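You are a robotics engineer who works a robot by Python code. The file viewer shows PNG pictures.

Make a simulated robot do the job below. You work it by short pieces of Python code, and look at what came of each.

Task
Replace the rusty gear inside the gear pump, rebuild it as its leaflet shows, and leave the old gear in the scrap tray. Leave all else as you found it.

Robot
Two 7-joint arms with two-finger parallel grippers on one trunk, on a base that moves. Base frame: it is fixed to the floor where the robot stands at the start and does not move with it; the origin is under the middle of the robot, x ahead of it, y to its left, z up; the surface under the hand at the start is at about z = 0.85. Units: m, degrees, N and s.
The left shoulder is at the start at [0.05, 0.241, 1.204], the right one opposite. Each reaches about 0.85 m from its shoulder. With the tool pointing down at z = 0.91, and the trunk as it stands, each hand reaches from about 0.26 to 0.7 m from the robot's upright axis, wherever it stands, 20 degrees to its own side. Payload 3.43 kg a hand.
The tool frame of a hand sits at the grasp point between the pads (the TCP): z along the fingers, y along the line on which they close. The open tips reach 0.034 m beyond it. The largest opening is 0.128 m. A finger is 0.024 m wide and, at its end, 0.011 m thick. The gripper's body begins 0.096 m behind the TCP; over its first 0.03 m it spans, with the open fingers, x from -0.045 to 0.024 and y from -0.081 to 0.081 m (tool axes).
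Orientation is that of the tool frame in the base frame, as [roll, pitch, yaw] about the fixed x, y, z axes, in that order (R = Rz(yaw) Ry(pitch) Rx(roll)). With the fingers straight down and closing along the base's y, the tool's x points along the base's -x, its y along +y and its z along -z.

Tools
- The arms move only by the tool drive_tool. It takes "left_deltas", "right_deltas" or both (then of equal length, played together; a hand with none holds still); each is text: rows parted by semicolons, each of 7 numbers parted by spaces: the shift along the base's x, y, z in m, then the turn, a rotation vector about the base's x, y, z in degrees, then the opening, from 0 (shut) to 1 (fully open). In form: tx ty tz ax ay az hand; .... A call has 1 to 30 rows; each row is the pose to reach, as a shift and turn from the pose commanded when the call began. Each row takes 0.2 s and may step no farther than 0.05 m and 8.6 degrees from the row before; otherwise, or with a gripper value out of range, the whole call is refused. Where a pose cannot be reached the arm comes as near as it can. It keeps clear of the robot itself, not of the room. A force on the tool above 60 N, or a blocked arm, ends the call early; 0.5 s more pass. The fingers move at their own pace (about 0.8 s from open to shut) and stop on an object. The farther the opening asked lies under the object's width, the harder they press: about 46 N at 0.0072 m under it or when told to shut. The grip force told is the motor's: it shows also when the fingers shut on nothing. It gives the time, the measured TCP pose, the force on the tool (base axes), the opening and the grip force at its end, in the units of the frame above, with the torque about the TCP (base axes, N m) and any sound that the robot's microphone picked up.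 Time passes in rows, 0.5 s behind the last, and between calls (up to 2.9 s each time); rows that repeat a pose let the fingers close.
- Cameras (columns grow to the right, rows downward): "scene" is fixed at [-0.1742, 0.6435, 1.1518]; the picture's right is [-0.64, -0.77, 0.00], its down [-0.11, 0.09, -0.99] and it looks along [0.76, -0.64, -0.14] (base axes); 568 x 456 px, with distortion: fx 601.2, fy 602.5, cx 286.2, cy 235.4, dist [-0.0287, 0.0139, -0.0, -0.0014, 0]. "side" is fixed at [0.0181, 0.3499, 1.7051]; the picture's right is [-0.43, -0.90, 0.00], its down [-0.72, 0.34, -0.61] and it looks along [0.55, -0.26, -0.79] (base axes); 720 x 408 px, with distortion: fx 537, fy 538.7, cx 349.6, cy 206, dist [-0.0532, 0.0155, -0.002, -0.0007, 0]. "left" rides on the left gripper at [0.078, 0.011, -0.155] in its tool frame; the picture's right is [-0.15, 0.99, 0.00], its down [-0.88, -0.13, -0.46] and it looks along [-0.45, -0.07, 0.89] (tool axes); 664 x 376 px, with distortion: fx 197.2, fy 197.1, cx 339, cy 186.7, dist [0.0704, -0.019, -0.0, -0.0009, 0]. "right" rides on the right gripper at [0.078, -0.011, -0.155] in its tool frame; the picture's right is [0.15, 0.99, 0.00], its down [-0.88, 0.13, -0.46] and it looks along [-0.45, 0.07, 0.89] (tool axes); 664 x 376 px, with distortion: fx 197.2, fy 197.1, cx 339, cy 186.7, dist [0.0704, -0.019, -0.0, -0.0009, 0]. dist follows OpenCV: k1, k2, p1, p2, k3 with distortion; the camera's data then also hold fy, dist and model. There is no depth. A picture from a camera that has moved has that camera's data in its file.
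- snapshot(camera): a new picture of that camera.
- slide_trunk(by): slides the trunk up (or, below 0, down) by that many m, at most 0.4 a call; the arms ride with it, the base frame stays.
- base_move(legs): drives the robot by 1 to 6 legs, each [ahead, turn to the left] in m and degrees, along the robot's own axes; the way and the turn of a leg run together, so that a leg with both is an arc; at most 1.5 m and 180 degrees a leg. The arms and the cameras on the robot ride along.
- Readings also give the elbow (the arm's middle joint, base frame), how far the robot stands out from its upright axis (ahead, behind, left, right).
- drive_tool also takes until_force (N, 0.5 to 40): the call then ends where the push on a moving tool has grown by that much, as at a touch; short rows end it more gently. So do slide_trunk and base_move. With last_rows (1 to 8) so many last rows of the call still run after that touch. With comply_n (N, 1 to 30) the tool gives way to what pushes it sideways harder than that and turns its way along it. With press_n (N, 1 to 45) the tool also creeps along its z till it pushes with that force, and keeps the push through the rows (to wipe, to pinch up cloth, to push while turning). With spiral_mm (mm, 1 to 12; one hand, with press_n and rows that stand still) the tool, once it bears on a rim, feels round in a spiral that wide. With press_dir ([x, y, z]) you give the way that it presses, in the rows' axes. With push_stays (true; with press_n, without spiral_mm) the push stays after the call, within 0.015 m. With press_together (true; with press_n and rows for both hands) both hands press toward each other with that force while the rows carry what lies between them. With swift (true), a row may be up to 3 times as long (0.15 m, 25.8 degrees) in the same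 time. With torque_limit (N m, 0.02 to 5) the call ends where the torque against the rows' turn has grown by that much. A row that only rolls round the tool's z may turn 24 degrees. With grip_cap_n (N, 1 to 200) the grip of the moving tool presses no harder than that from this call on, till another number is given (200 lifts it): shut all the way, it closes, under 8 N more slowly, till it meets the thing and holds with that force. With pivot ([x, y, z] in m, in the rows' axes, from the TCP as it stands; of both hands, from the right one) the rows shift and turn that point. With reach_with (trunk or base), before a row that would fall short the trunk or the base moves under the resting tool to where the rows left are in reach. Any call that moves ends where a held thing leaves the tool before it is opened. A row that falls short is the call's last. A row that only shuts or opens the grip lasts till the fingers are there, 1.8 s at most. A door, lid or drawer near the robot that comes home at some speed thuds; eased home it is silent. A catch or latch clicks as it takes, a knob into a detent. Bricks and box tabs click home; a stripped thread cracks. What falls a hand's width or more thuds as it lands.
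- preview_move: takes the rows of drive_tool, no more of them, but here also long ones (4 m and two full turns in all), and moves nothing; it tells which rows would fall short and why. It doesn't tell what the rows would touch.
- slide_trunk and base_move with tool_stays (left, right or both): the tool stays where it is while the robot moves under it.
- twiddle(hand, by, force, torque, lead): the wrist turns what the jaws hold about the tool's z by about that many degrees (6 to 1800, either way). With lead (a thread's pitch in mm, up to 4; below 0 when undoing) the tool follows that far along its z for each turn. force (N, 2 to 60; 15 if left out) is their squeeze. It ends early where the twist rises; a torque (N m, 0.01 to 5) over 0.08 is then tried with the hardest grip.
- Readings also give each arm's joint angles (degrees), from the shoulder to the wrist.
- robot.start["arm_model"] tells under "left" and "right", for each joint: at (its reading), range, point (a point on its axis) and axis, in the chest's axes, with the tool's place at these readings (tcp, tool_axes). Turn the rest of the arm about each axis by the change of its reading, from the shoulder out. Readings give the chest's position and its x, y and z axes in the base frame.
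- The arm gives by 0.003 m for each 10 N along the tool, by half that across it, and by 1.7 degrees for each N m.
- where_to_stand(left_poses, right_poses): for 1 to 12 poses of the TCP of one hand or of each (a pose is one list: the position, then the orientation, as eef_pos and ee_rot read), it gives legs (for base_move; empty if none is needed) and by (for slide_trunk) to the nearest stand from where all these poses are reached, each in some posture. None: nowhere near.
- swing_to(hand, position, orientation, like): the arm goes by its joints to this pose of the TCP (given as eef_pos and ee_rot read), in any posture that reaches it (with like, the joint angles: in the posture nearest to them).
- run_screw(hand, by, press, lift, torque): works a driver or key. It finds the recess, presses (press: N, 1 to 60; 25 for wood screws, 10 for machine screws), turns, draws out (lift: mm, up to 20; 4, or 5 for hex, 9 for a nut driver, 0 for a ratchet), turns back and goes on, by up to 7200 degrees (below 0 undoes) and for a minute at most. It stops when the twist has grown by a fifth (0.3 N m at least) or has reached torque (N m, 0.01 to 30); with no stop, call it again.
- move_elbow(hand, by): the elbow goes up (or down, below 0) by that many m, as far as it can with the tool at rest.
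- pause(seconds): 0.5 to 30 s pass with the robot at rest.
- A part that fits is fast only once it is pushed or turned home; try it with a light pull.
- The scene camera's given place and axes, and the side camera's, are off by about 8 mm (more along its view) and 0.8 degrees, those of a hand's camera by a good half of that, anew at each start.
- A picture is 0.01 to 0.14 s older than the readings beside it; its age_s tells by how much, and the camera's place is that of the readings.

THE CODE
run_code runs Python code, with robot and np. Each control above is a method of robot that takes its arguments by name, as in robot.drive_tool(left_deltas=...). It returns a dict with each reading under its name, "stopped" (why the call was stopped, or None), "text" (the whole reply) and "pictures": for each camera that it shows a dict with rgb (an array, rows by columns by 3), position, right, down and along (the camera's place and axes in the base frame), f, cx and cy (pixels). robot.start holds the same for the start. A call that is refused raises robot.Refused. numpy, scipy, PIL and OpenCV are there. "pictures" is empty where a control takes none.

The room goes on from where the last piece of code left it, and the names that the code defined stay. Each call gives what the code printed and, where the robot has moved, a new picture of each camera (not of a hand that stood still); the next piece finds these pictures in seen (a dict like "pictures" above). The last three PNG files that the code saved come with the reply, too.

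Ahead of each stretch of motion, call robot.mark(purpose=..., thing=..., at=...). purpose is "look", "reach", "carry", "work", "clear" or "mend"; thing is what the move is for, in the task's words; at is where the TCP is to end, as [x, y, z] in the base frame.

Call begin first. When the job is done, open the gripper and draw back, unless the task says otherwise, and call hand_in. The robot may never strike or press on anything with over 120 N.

Request:
begin()

```text
The code runs in /workdir/runs/start0.
clock: 0.0
left_eef_pos: [0.345, 0.3804, 1.2068]
left_ee_rot: [-179.9, 0.0, 180.0]
left_wrist_force: [0.5, -0.2, 0.4]
left_wrist_torque: [0.05, 0.0, -0.01]
left_finger_gap: 0.1279
left_grip_force: 0.1
left_joint angles: [-1.5, 124.5, 23.2, 104.4, 129.1, -98.6, 25.3]
left_elbow: [0.0747, 0.4924, 1.3845]
right_eef_pos: [0.3716, 0.0163, 1.1762]
right_ee_rot: [179.9, 0.1, 179.9]
right_wrist_force: [0.0, 0.1, 0.6]
right_wrist_torque: [0.01, 0.01, 0.0]
right_finger_gap: 0.1278
right_grip_force: 0.0
right_joint angles: [117.9, 9.8, -84.0, 89.5, -62.2, 100.1, -96.4]
right_elbow: [0.3217, -0.2746, 1.3494]
trunk travel left (down, up): [-0.375, 0.026]
robot x, y, heading: [-0.0016, 0.0022, 0.2]
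stands out: [0.417, 0.28, 0.565, 0.33]
chest position: [-0.0, -0.0, 1.2036]
chest axes: [[1.0, 0.0, 0.0], [0.0, 1.0, 0.0], [0.0, 0.0, 1.0]]
at 0 s; pictures: scene, right, left, side
```

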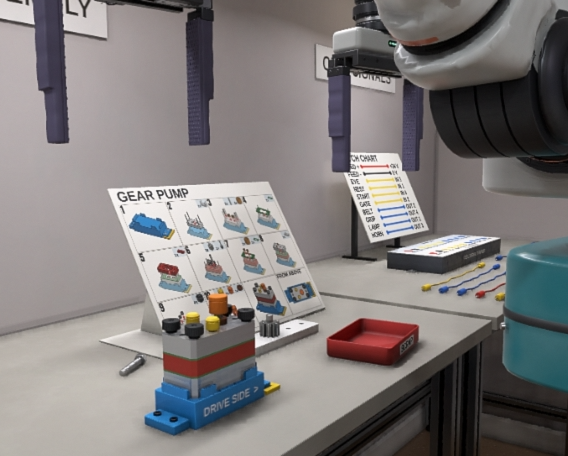

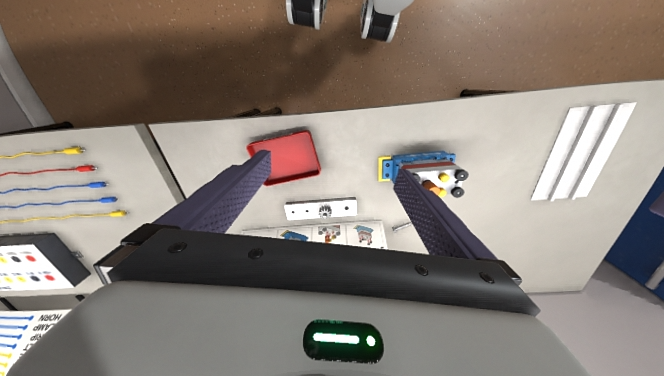

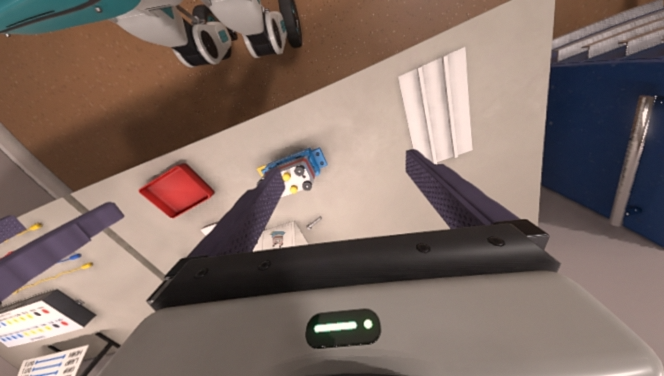

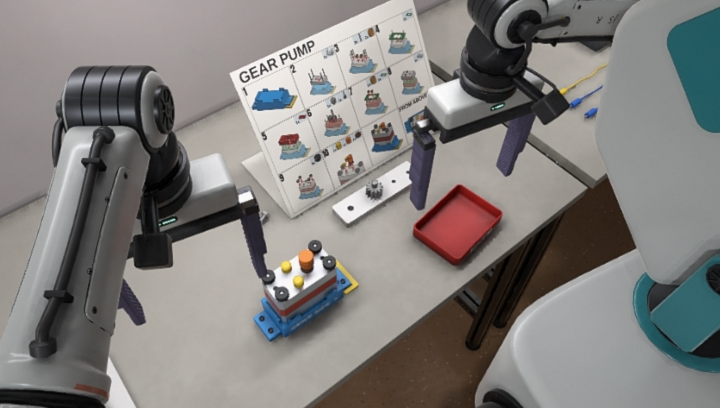

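```python
from PIL import Image
import cv2, os
print(robot.start.keys())
P=robot.start['pictures']
for k,v in P.items():
    print(k,{a:(b if a!='rgb' else b.shape) for a,b in v.items()})
def crop(img,box,s,name):
    im=Image.fromarray(img).crop(box)
    im=im.resize((int(im.width*s),int(im.height*s)),Image.LANCZOS); im.save(name); return im
crop(P['scene']['rgb'],(100,170,340,360),5,'a.png')
crop(P['side']['rgb'],(220,0,450,230),5,'b.png')
crop(P['side']['rgb'],(230,160,440,350),5,'c.png')
print(robot.start['arm_model'])
```

```text
dict_keys(['stopped', 'text', 'clock', 'left_eef_pos', 'left_ee_rot', 'left_wrist_force', 'left_wrist_torque', 'left_finger_gap', 'left_grip_force', 'left_joint angles', 'left_elbow', 'right_eef_pos', 'right_ee_rot', 'right_wrist_force', 'right_wrist_torque', 'right_finger_gap', 'right_grip_force', 'right_joint angles', 'right_elbow', 'trunk travel left (down, up)', 'robot x, y, heading', 'stands out', 'chest position', 'chest axes', 'pictures', 'arm_model'])
scene {'position': array([-0.1742,  0.6435,  1.1518]), 'right': array([-0.6435, -0.7655,  0.    ]), 'down': array([-0.1051,  0.0883, -0.9905]), 'along': array([ 0.7582, -0.6374, -0.1373]), 'f': 601.2, 'cx': 286.2, 'cy': 235.4, 'fy': 602.5, 'dist': array([-0.0287,  0.0139, -0.    , -0.0014,  0.    ]), 'model': 'radial', 'age_s': 0.046, 'rgb': (456, 568, 3)}
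right {'position': array([0.2937, 0.0031, 1.3303]), 'right': array([-0.1474,  0.9891,  0.0015]), 'down': array([0.8803, 0.1305, 0.4563]), 'along': array([ 0.4511,  0.0686, -0.8899]), 'f': 197.2, 'cx': 339.0, 'cy': 186.7, 'fy': 197.1, 'dist': array([ 0.0704, -0.019 , -0.    , -0.0009,  0.    ]), 'model': 'radial', 'age_s': 0.027, 'rgb': (376, 664, 3)}
left {'position': array([0.2686, 0.3936, 1.363 ]), 'right': array([ 0.1445,  0.9895, -0.002 ]), 'down': array([ 0.8809, -0.1277,  0.4557]), 'along': array([ 0.4507, -0.0676, -0.8901]), 'f': 197.2, 'cx': 339.0, 'cy': 186.7, 'fy': 197.1, 'dist': array([ 0.0704, -0.019 , -0.    , -0.0009,  0.    ]), 'model': 'radial', 'age_s': 0.04, 'rgb': (376, 664, 3)}
side {'position': array([0.0181, 0.3499, 1.7051]), 'right': array([-0.4289, -0.9034,  0.    ]), 'down': array([-0.7174,  0.3406, -0.6077]), 'along': array([ 0.5489, -0.2606, -0.7942]), 'f': 537.0, 'cx': 349.6, 'cy': 206.0, 'fy': 538.7, 'dist': array([-0.0532,  0.0155, -0.002 , -0.0007,  0.    ]), 'model': 'radial', 'age_s': 0.029, 'rgb': (408, 720, 3)}
{'left': {'at': [-1.48, 124.47, 23.2, 104.44, 129.14, -98.63, 25.29], 'range': [[-66.0, 170.0], [-23.0, 147.0], [-147.0, 147.0], [2.0, 144.0], [-164.0, 164.0], [-115.0, 115.0], [-172.0, 172.0]], 'point': [[0.05, 0.1768, 0.0], [0.05, 0.2412, 0.0], [0.0514, 0.3178, 0.0526], [0.0731, 0.4923, 0.1814], [0.1638, 0.4667, 0.2083], [0.3462, 0.3807, 0.239], [0.3462, 0.3806, 0.184]], 'axis': [[0.0, -1.0, 0.0], [0.9997, 0.0, -0.0258], [-0.0146, -0.8244, -0.5658], [0.3744, 0.5202, -0.7676], [-0.8943, 0.4215, -0.1505], [-0.4265, -0.9045, 0.0014], [0.0002, 0.0014, 1.0]], 'slides': [False, False, False, False, False, False, False], 'tcp': [0.3462, 0.3803, 0.003], 'tool_axes': [[-1.0, -0.0008, 0.0002], [-0.0008, 1.0, -0.0014], [-0.0002, -0.0014,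 -1.0]]}, 'right': {'at': [117.95, 9.81, -83.99, 89.46, -62.17, 100.06, -96.37], 'range': [[-66.0, 170.0], [-23.0, 147.0], [-147.0, 147.0], [2.0, 144.0], [-164.0, 164.0], [-115.0, 115.0], [-172.0, 172.0]], 'point': [[0.05, -0.1767, 0.0], [0.05, -0.2411, 0.0], [0.131, -0.257, 0.0429], [0.3219, -0.2744, 0.1466], [0.3497, -0.184, 0.1727], [0.3719, 0.0155, 0.2087], [0.372, 0.0156, 0.1537]], 'axis': [[0.0, -1.0, 0.0], [0.4686, 0.0, -0.8834], [0.8705, -0.1704, 0.4618], [-0.4818, -0.1031, 0.8702], [0.1089, 0.9783, 0.1762], [-0.9939, 0.1107, -0.0006], [0.0008, 0.0014, -1.0]], 'slides': [False, False, False, False, False, False, False], 'tcp': [0.3721, 0.0159, -0.0273], 'tool_axes': [[-1.0, -0.0002, -0.0008], [-0.0002, 1.0, 0.0014], [0.0008, 0.0014, -1.0]]}}
at 0 s; pictures: a.png, b.png, c.png
```

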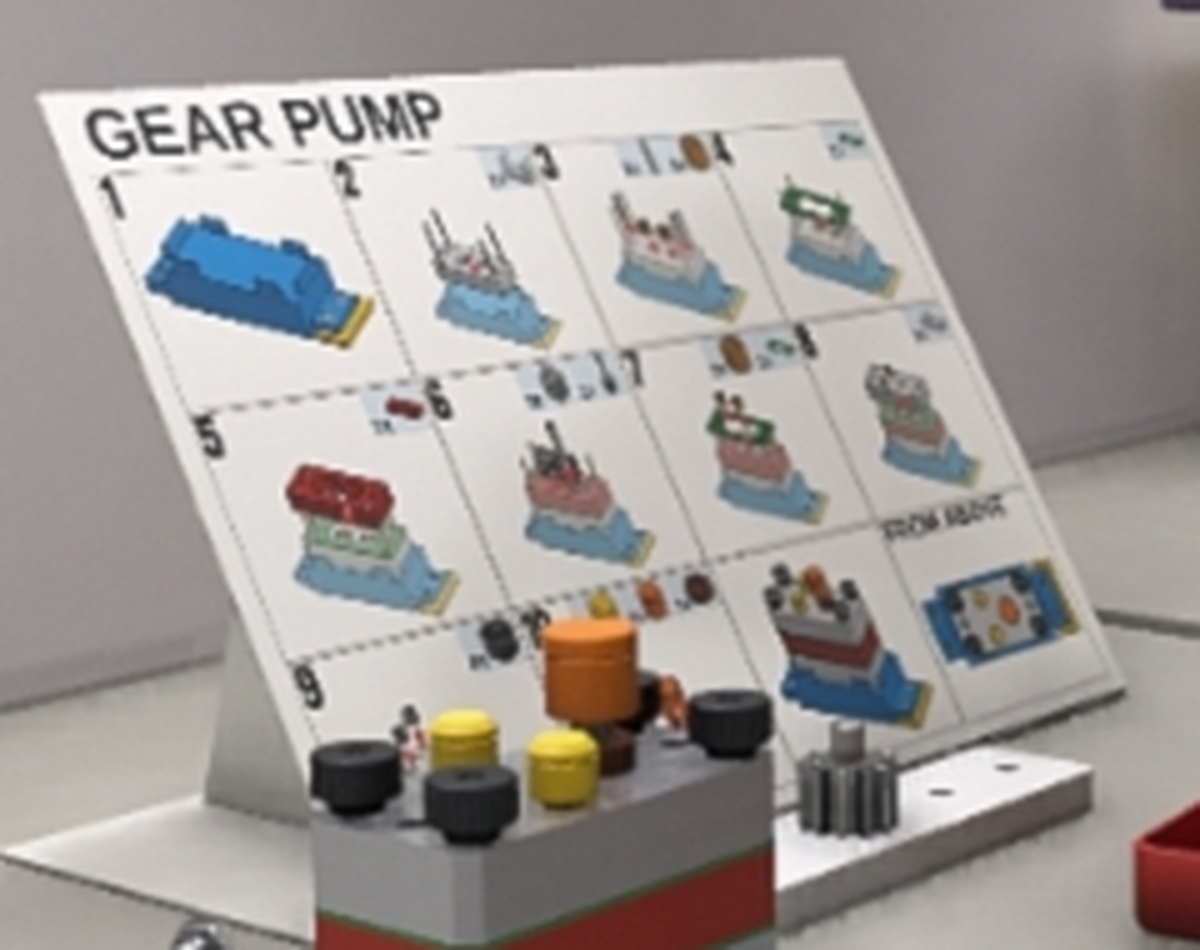

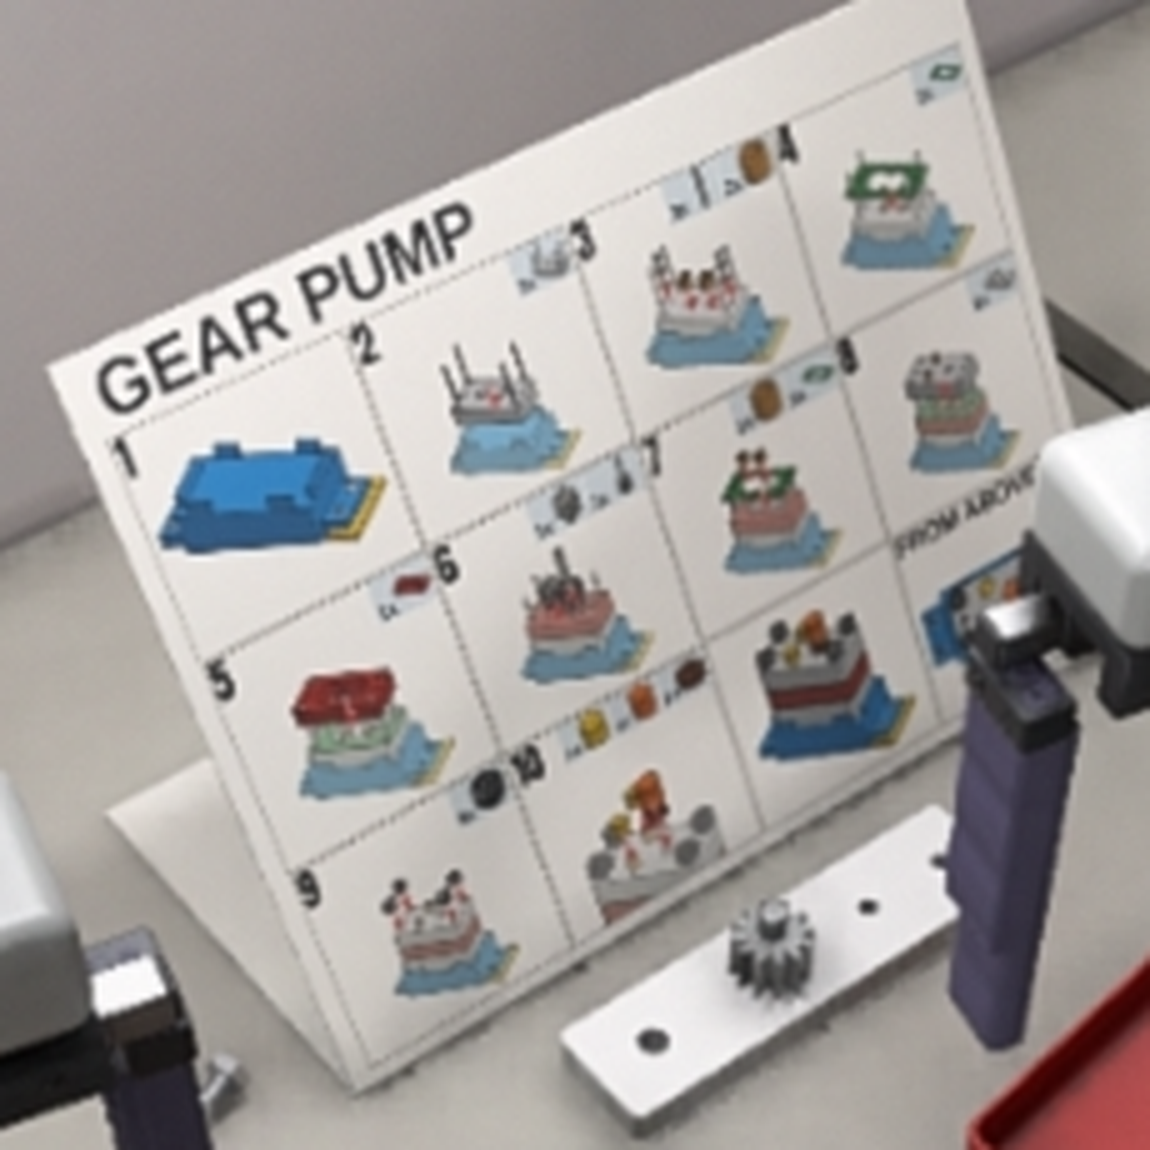

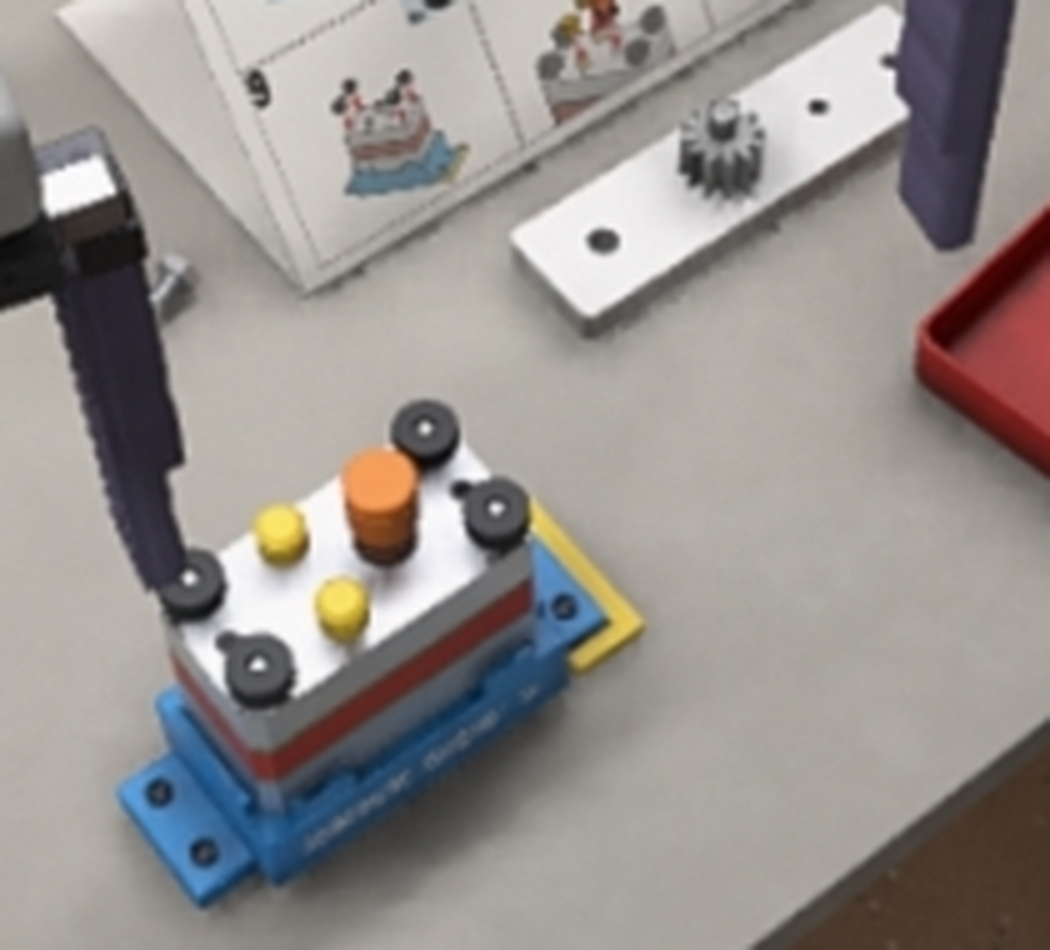

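```python
def crop(img,box,s,name=None):
    im=Image.fromarray(img).crop(box)
    im=im.resize((int(im.width*s),int(im.height*s)),Image.BICUBIC)
    if name: im.save(name)
    return im
acc={}
for c in ['scene','side']:
    L=[robot.snapshot(camera=c)['pictures'][c]['rgb'].astype(float) for i in range(6)]
    print(c,np.std(L,axis=0).mean())
    acc[c]=np.mean(L,axis=0).round().astype(np.uint8)
crop(acc['side'],(295,70,435,200),9,'a.png')
crop(acc['scene'],(135,280,335,440),6,'b.png')
crop(P['right']['rgb'],(230,90,650,270),3.5,'c.png')
```

```text
scene 0.6622867430064101
side 0.6636149164067633
at 0 s; pictures: a.png, b.png, c.png
```

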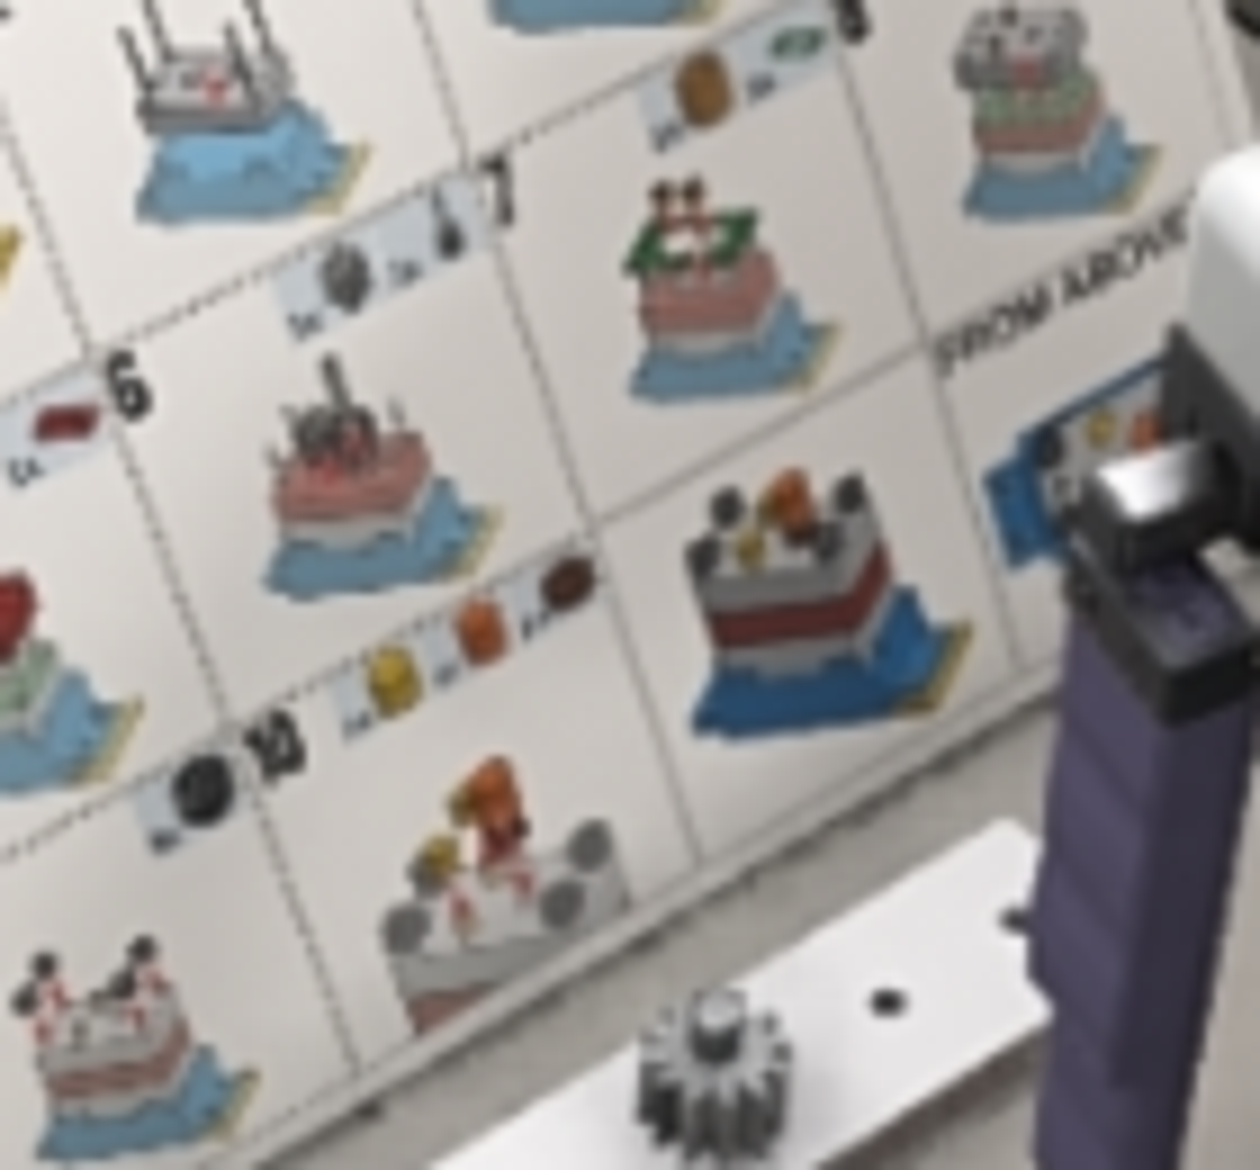

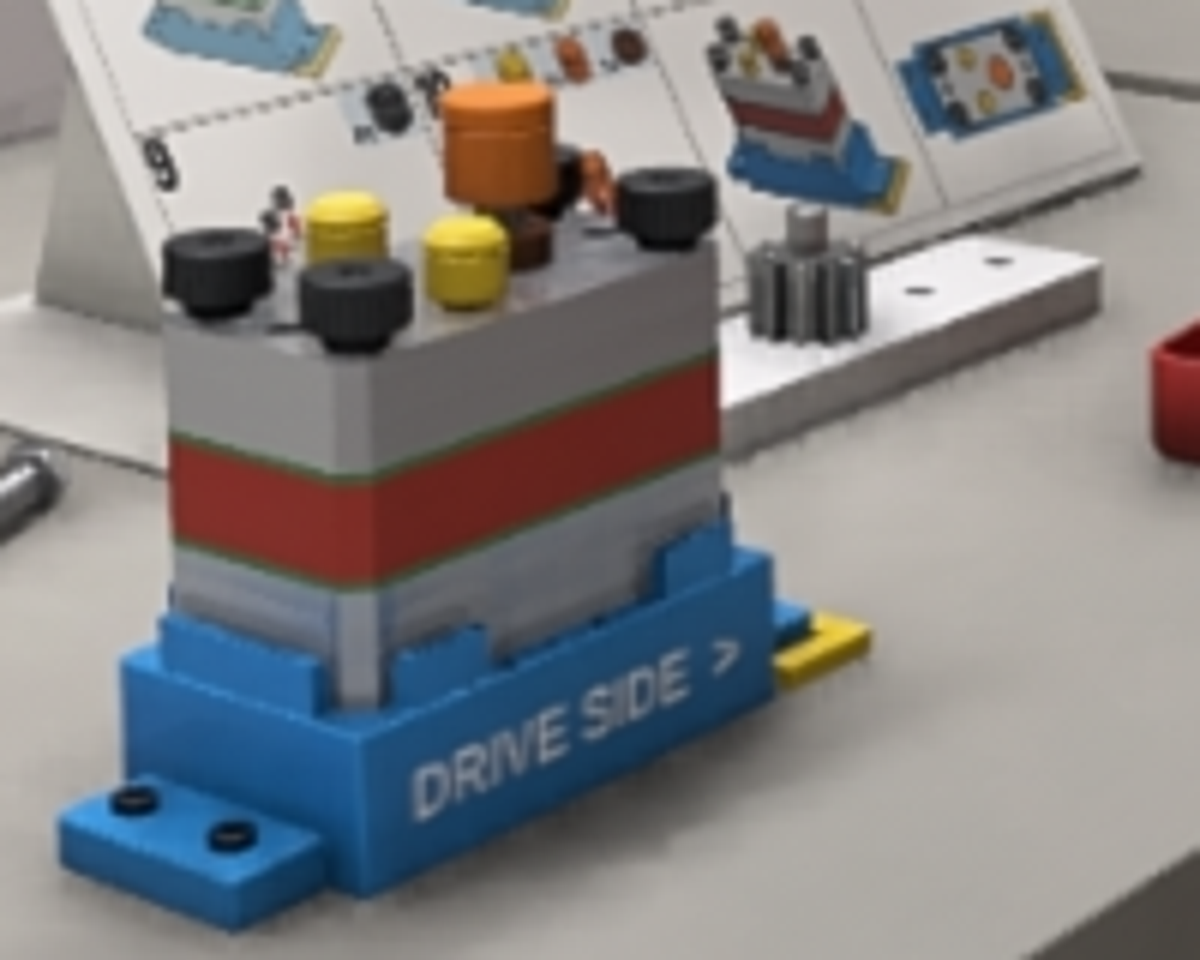

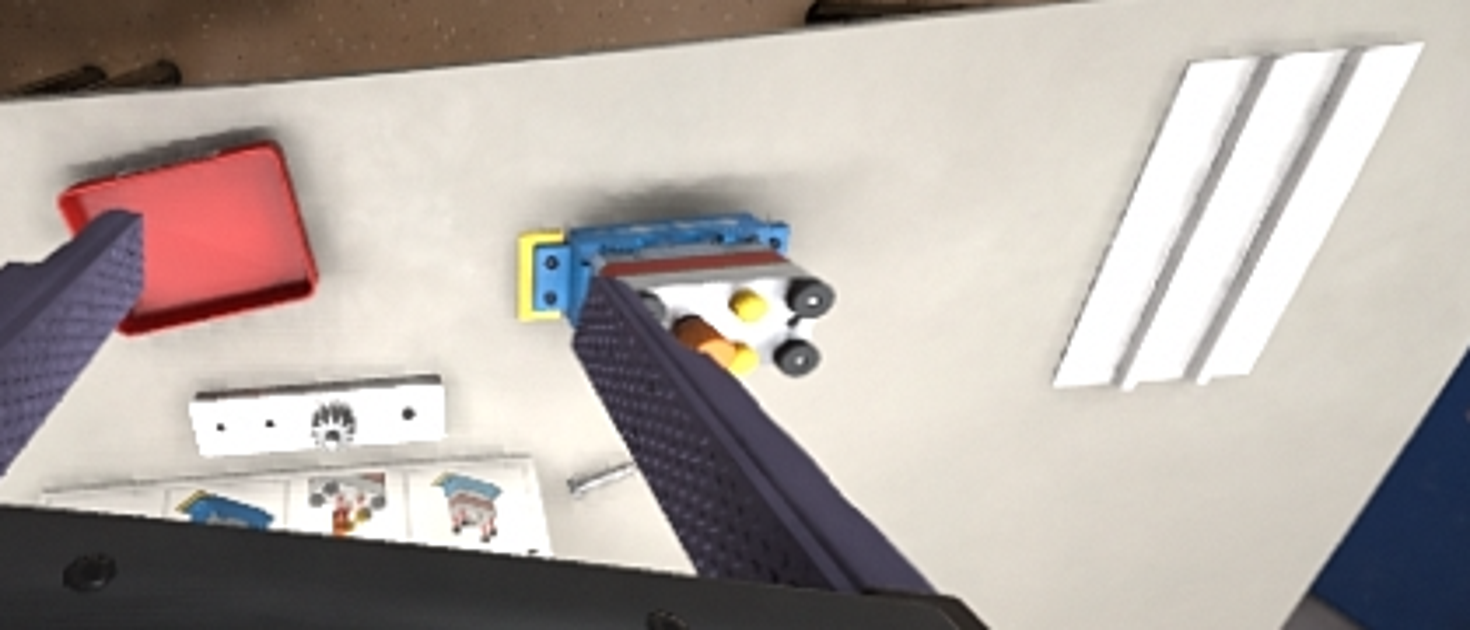

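```python
for c in ['left','right']:
    L=[robot.snapshot(camera=c)['pictures'][c]['rgb'].astype(float) for i in range(6)]
    acc[c]=np.mean(L,axis=0).round().astype(np.uint8)
from PIL import ImageDraw
def gcrop(img,box,s,name=None,step=10,pts=None):
    im=crop(img,box,s); d=ImageDraw.Draw(im)
    x0,y0,x1,y1=box
    for x in range((x0//step+1)*step,x1,step):
        X=(x-x0+0.5)*s; d.line([(X,0),(X,8)],fill=(255,0,255)); d.text((X+2,8),str(x),fill=(255,0,255))
        for y in range((y0//step+1)*step,y1,step):
            Y=(y-y0+0.5)*s; d.ellipse([X-1,Y-1,X+1,Y+1],fill=(255,0,255))
    for y in range((y0//step+1)*step,y1,step):
        Y=(y-y0+0.5)*s; d.line([(0,Y),(8,Y)],fill=(255,0,255)); d.text((10,Y-5),str(y),fill=(255,0,255))
    if pts is not None:
        for p in pts:
            X=(p[0]-x0+0.5)*s;Y=(p[1]-y0+0.5)*s
            d.line([(X-5,Y),(X+5,Y)],fill=(0,255,0)); d.line([(X,Y-5),(X,Y+5)],fill=(0,255,0))
    if name: im.save(name)
    return im
gcrop(acc['left'],(245,135,345,240),10,'a.png')
gcrop(acc['right'],(370,140,480,240),10,'b.png')
gcrop(acc['side'],(245,230,365,350),9,'c.png')
```

```text
at 0 s; pictures: a.png, b.png, c.png
```

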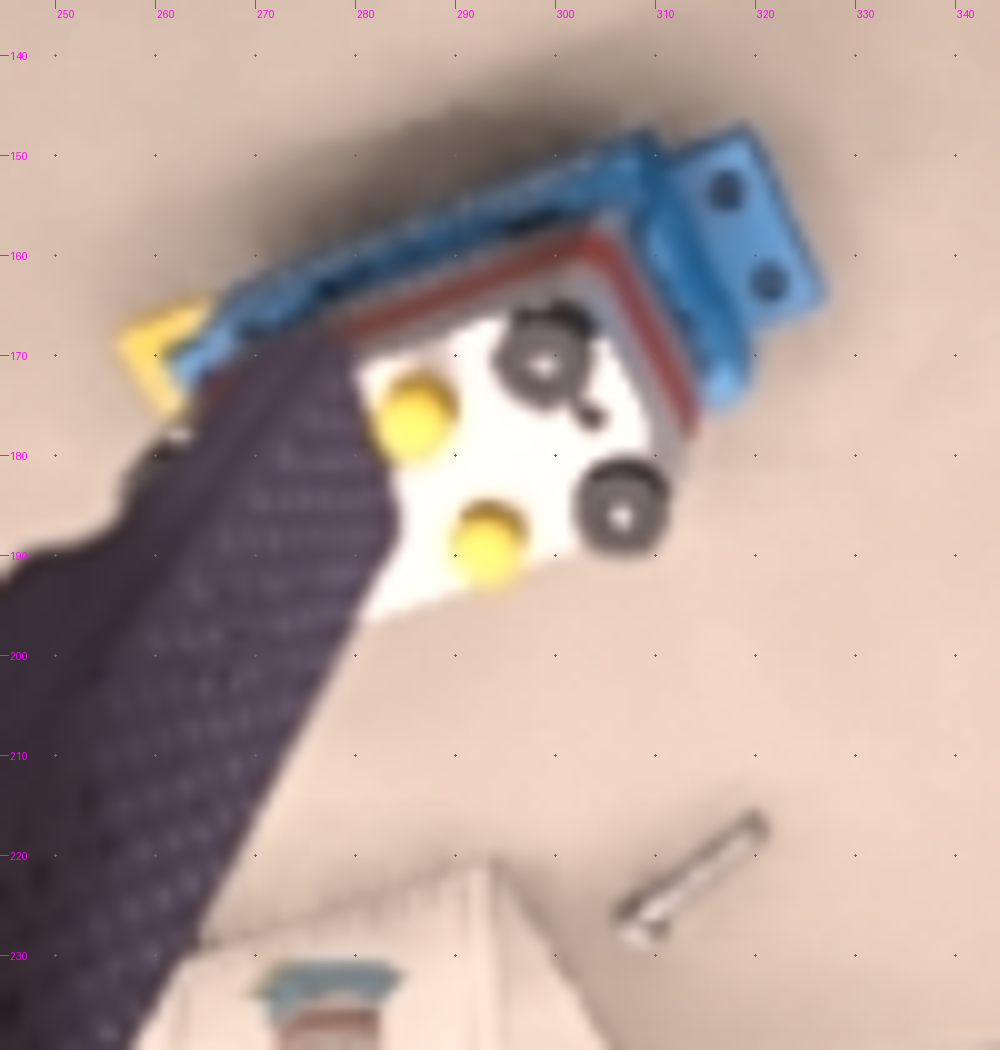

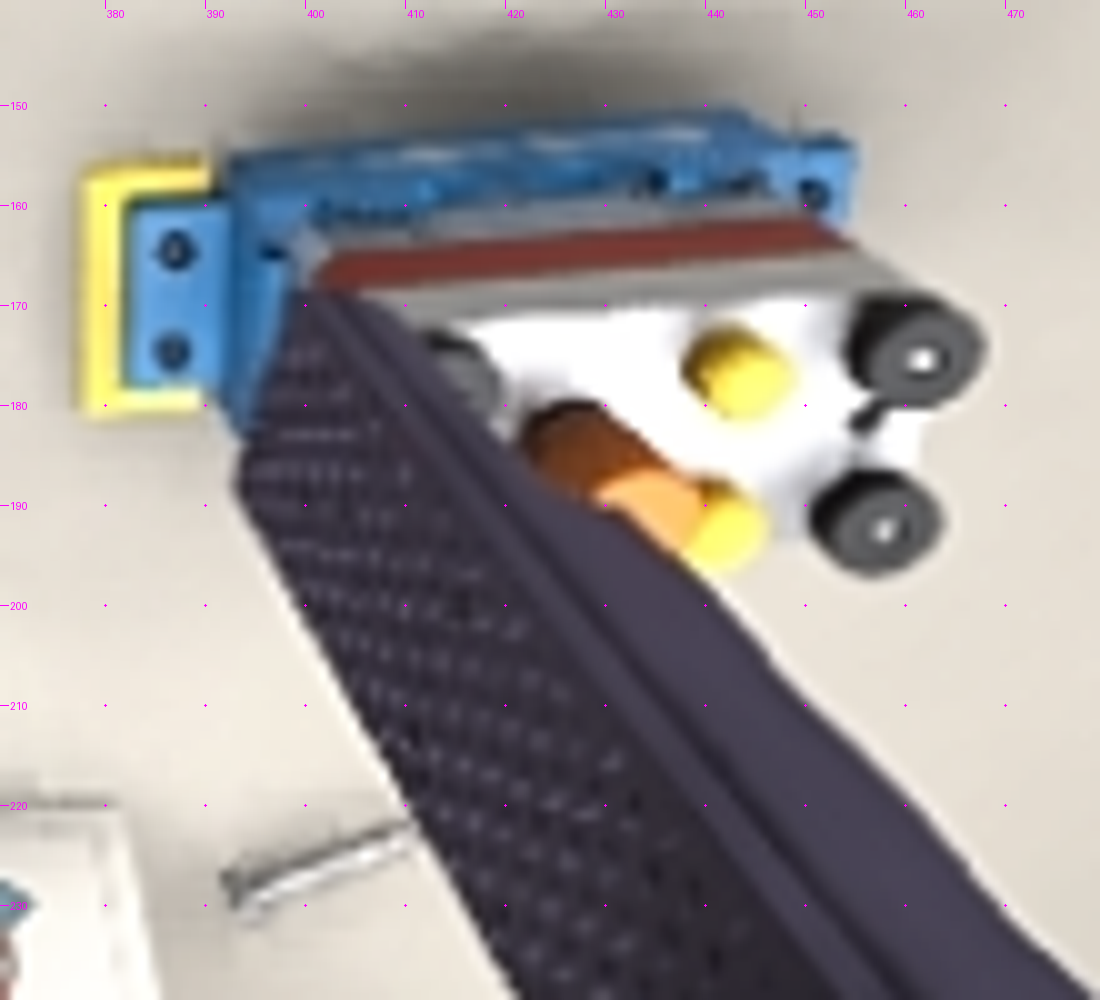

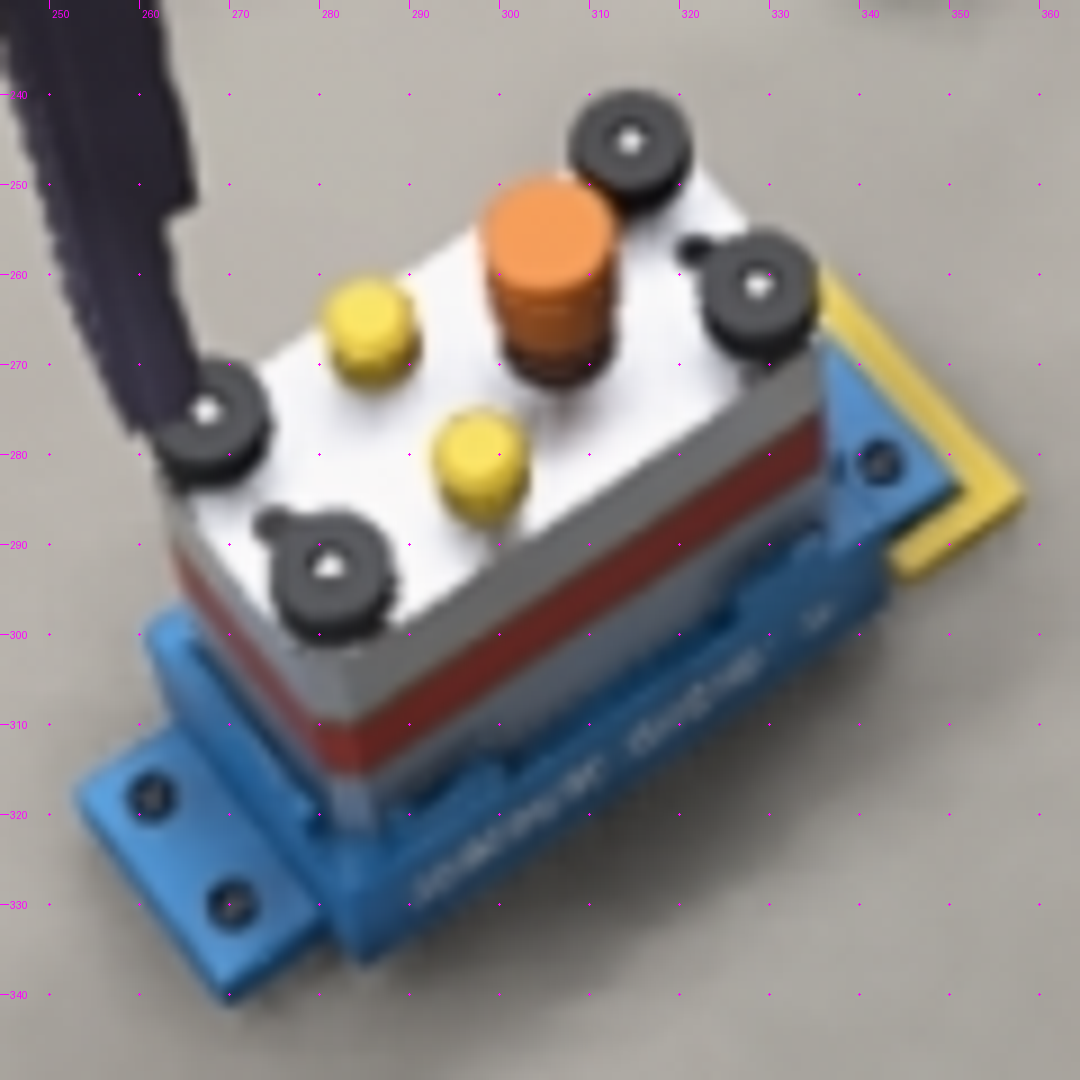

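```python
gcrop(acc['scene'],(135,280,290,440),7,'a.png')
gcrop(acc['scene'],(240,295,430,375),7,'b.png')
gcrop(acc['side'],(325,150,515,275),7,'c.png')
```

```text
at 0 s; pictures: a.png, b.png, c.png
```

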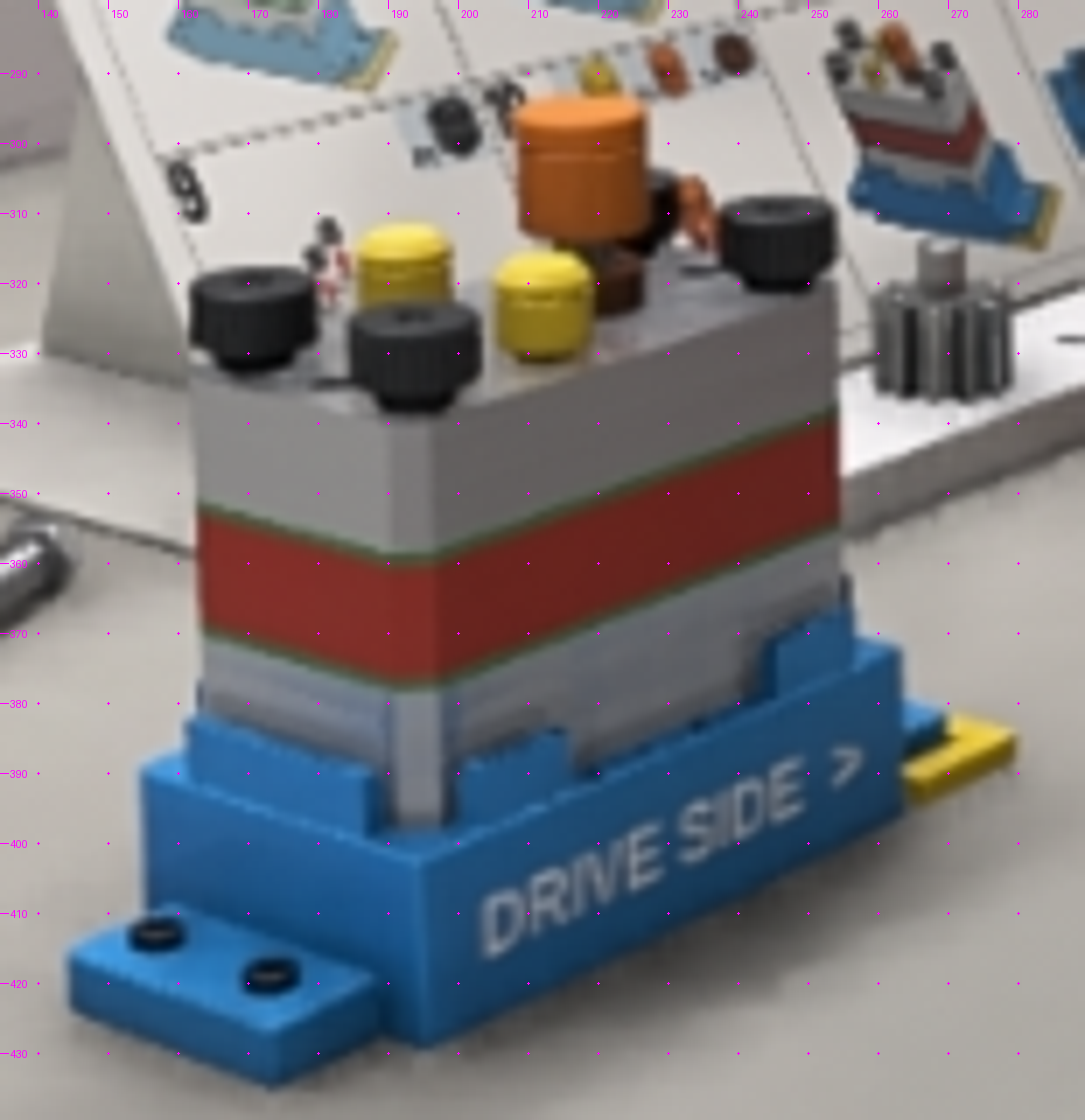

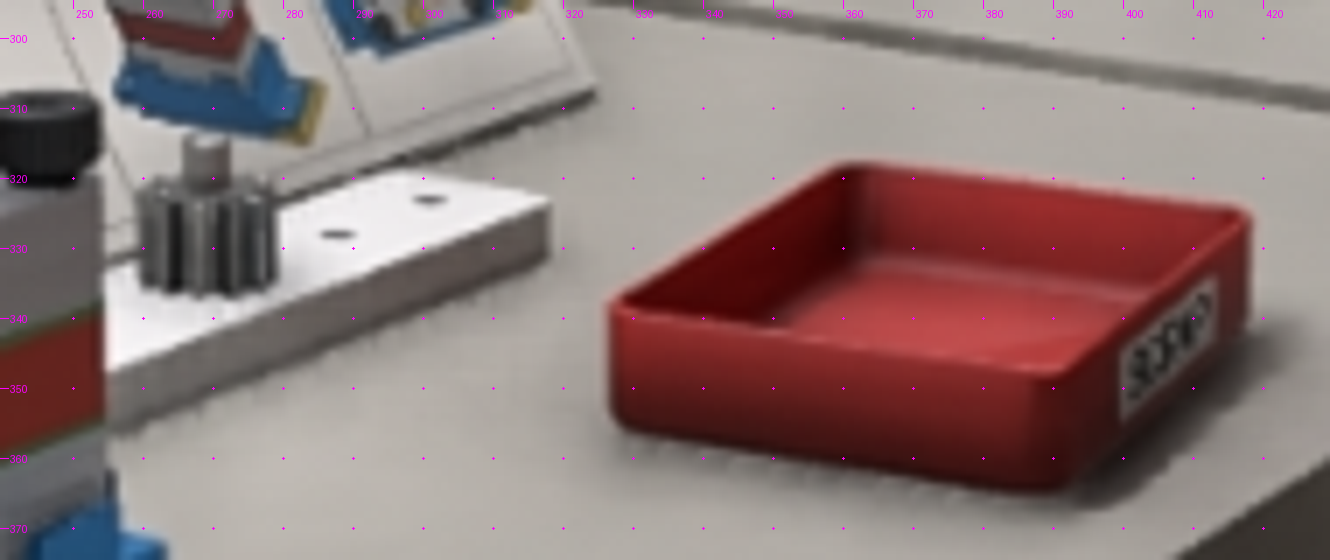

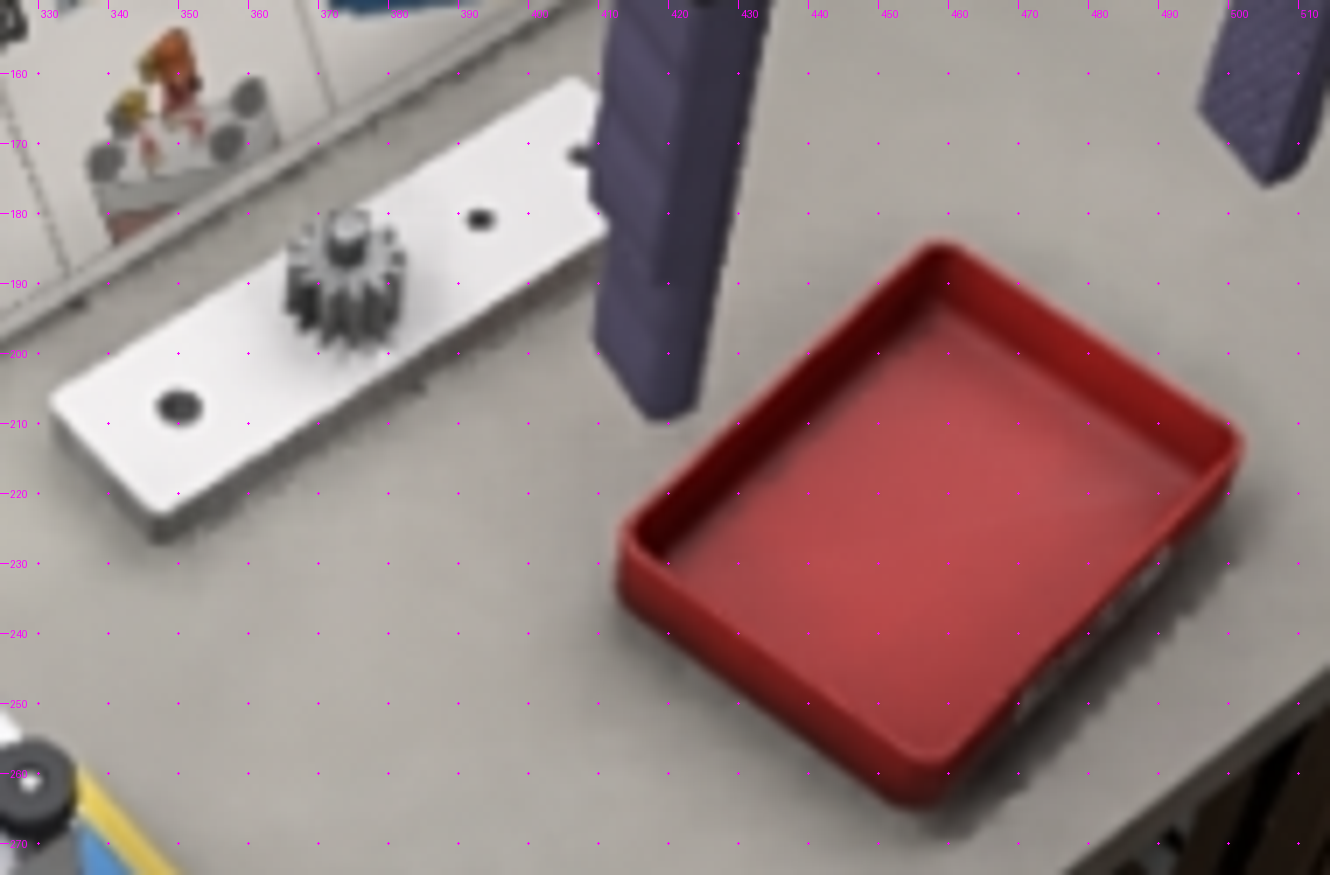

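```python
gcrop(acc['right'],(235,120,395,235),8,'a.png')
gcrop(acc['right'],(510,85,650,215),7,'b.png')
im1=gcrop(acc['left'],(385,35,490,175),6); im2=gcrop(acc['left'],(125,150,245,260),6)
im=Image.new('RGB',(im1.width+im2.width,im1.height)); im.paste(im1,(0,0)); im.paste(im2,(im1.width,0)); im.save('c.png')
```

```text
at 0 s; pictures: a.png, b.png, c.png
```

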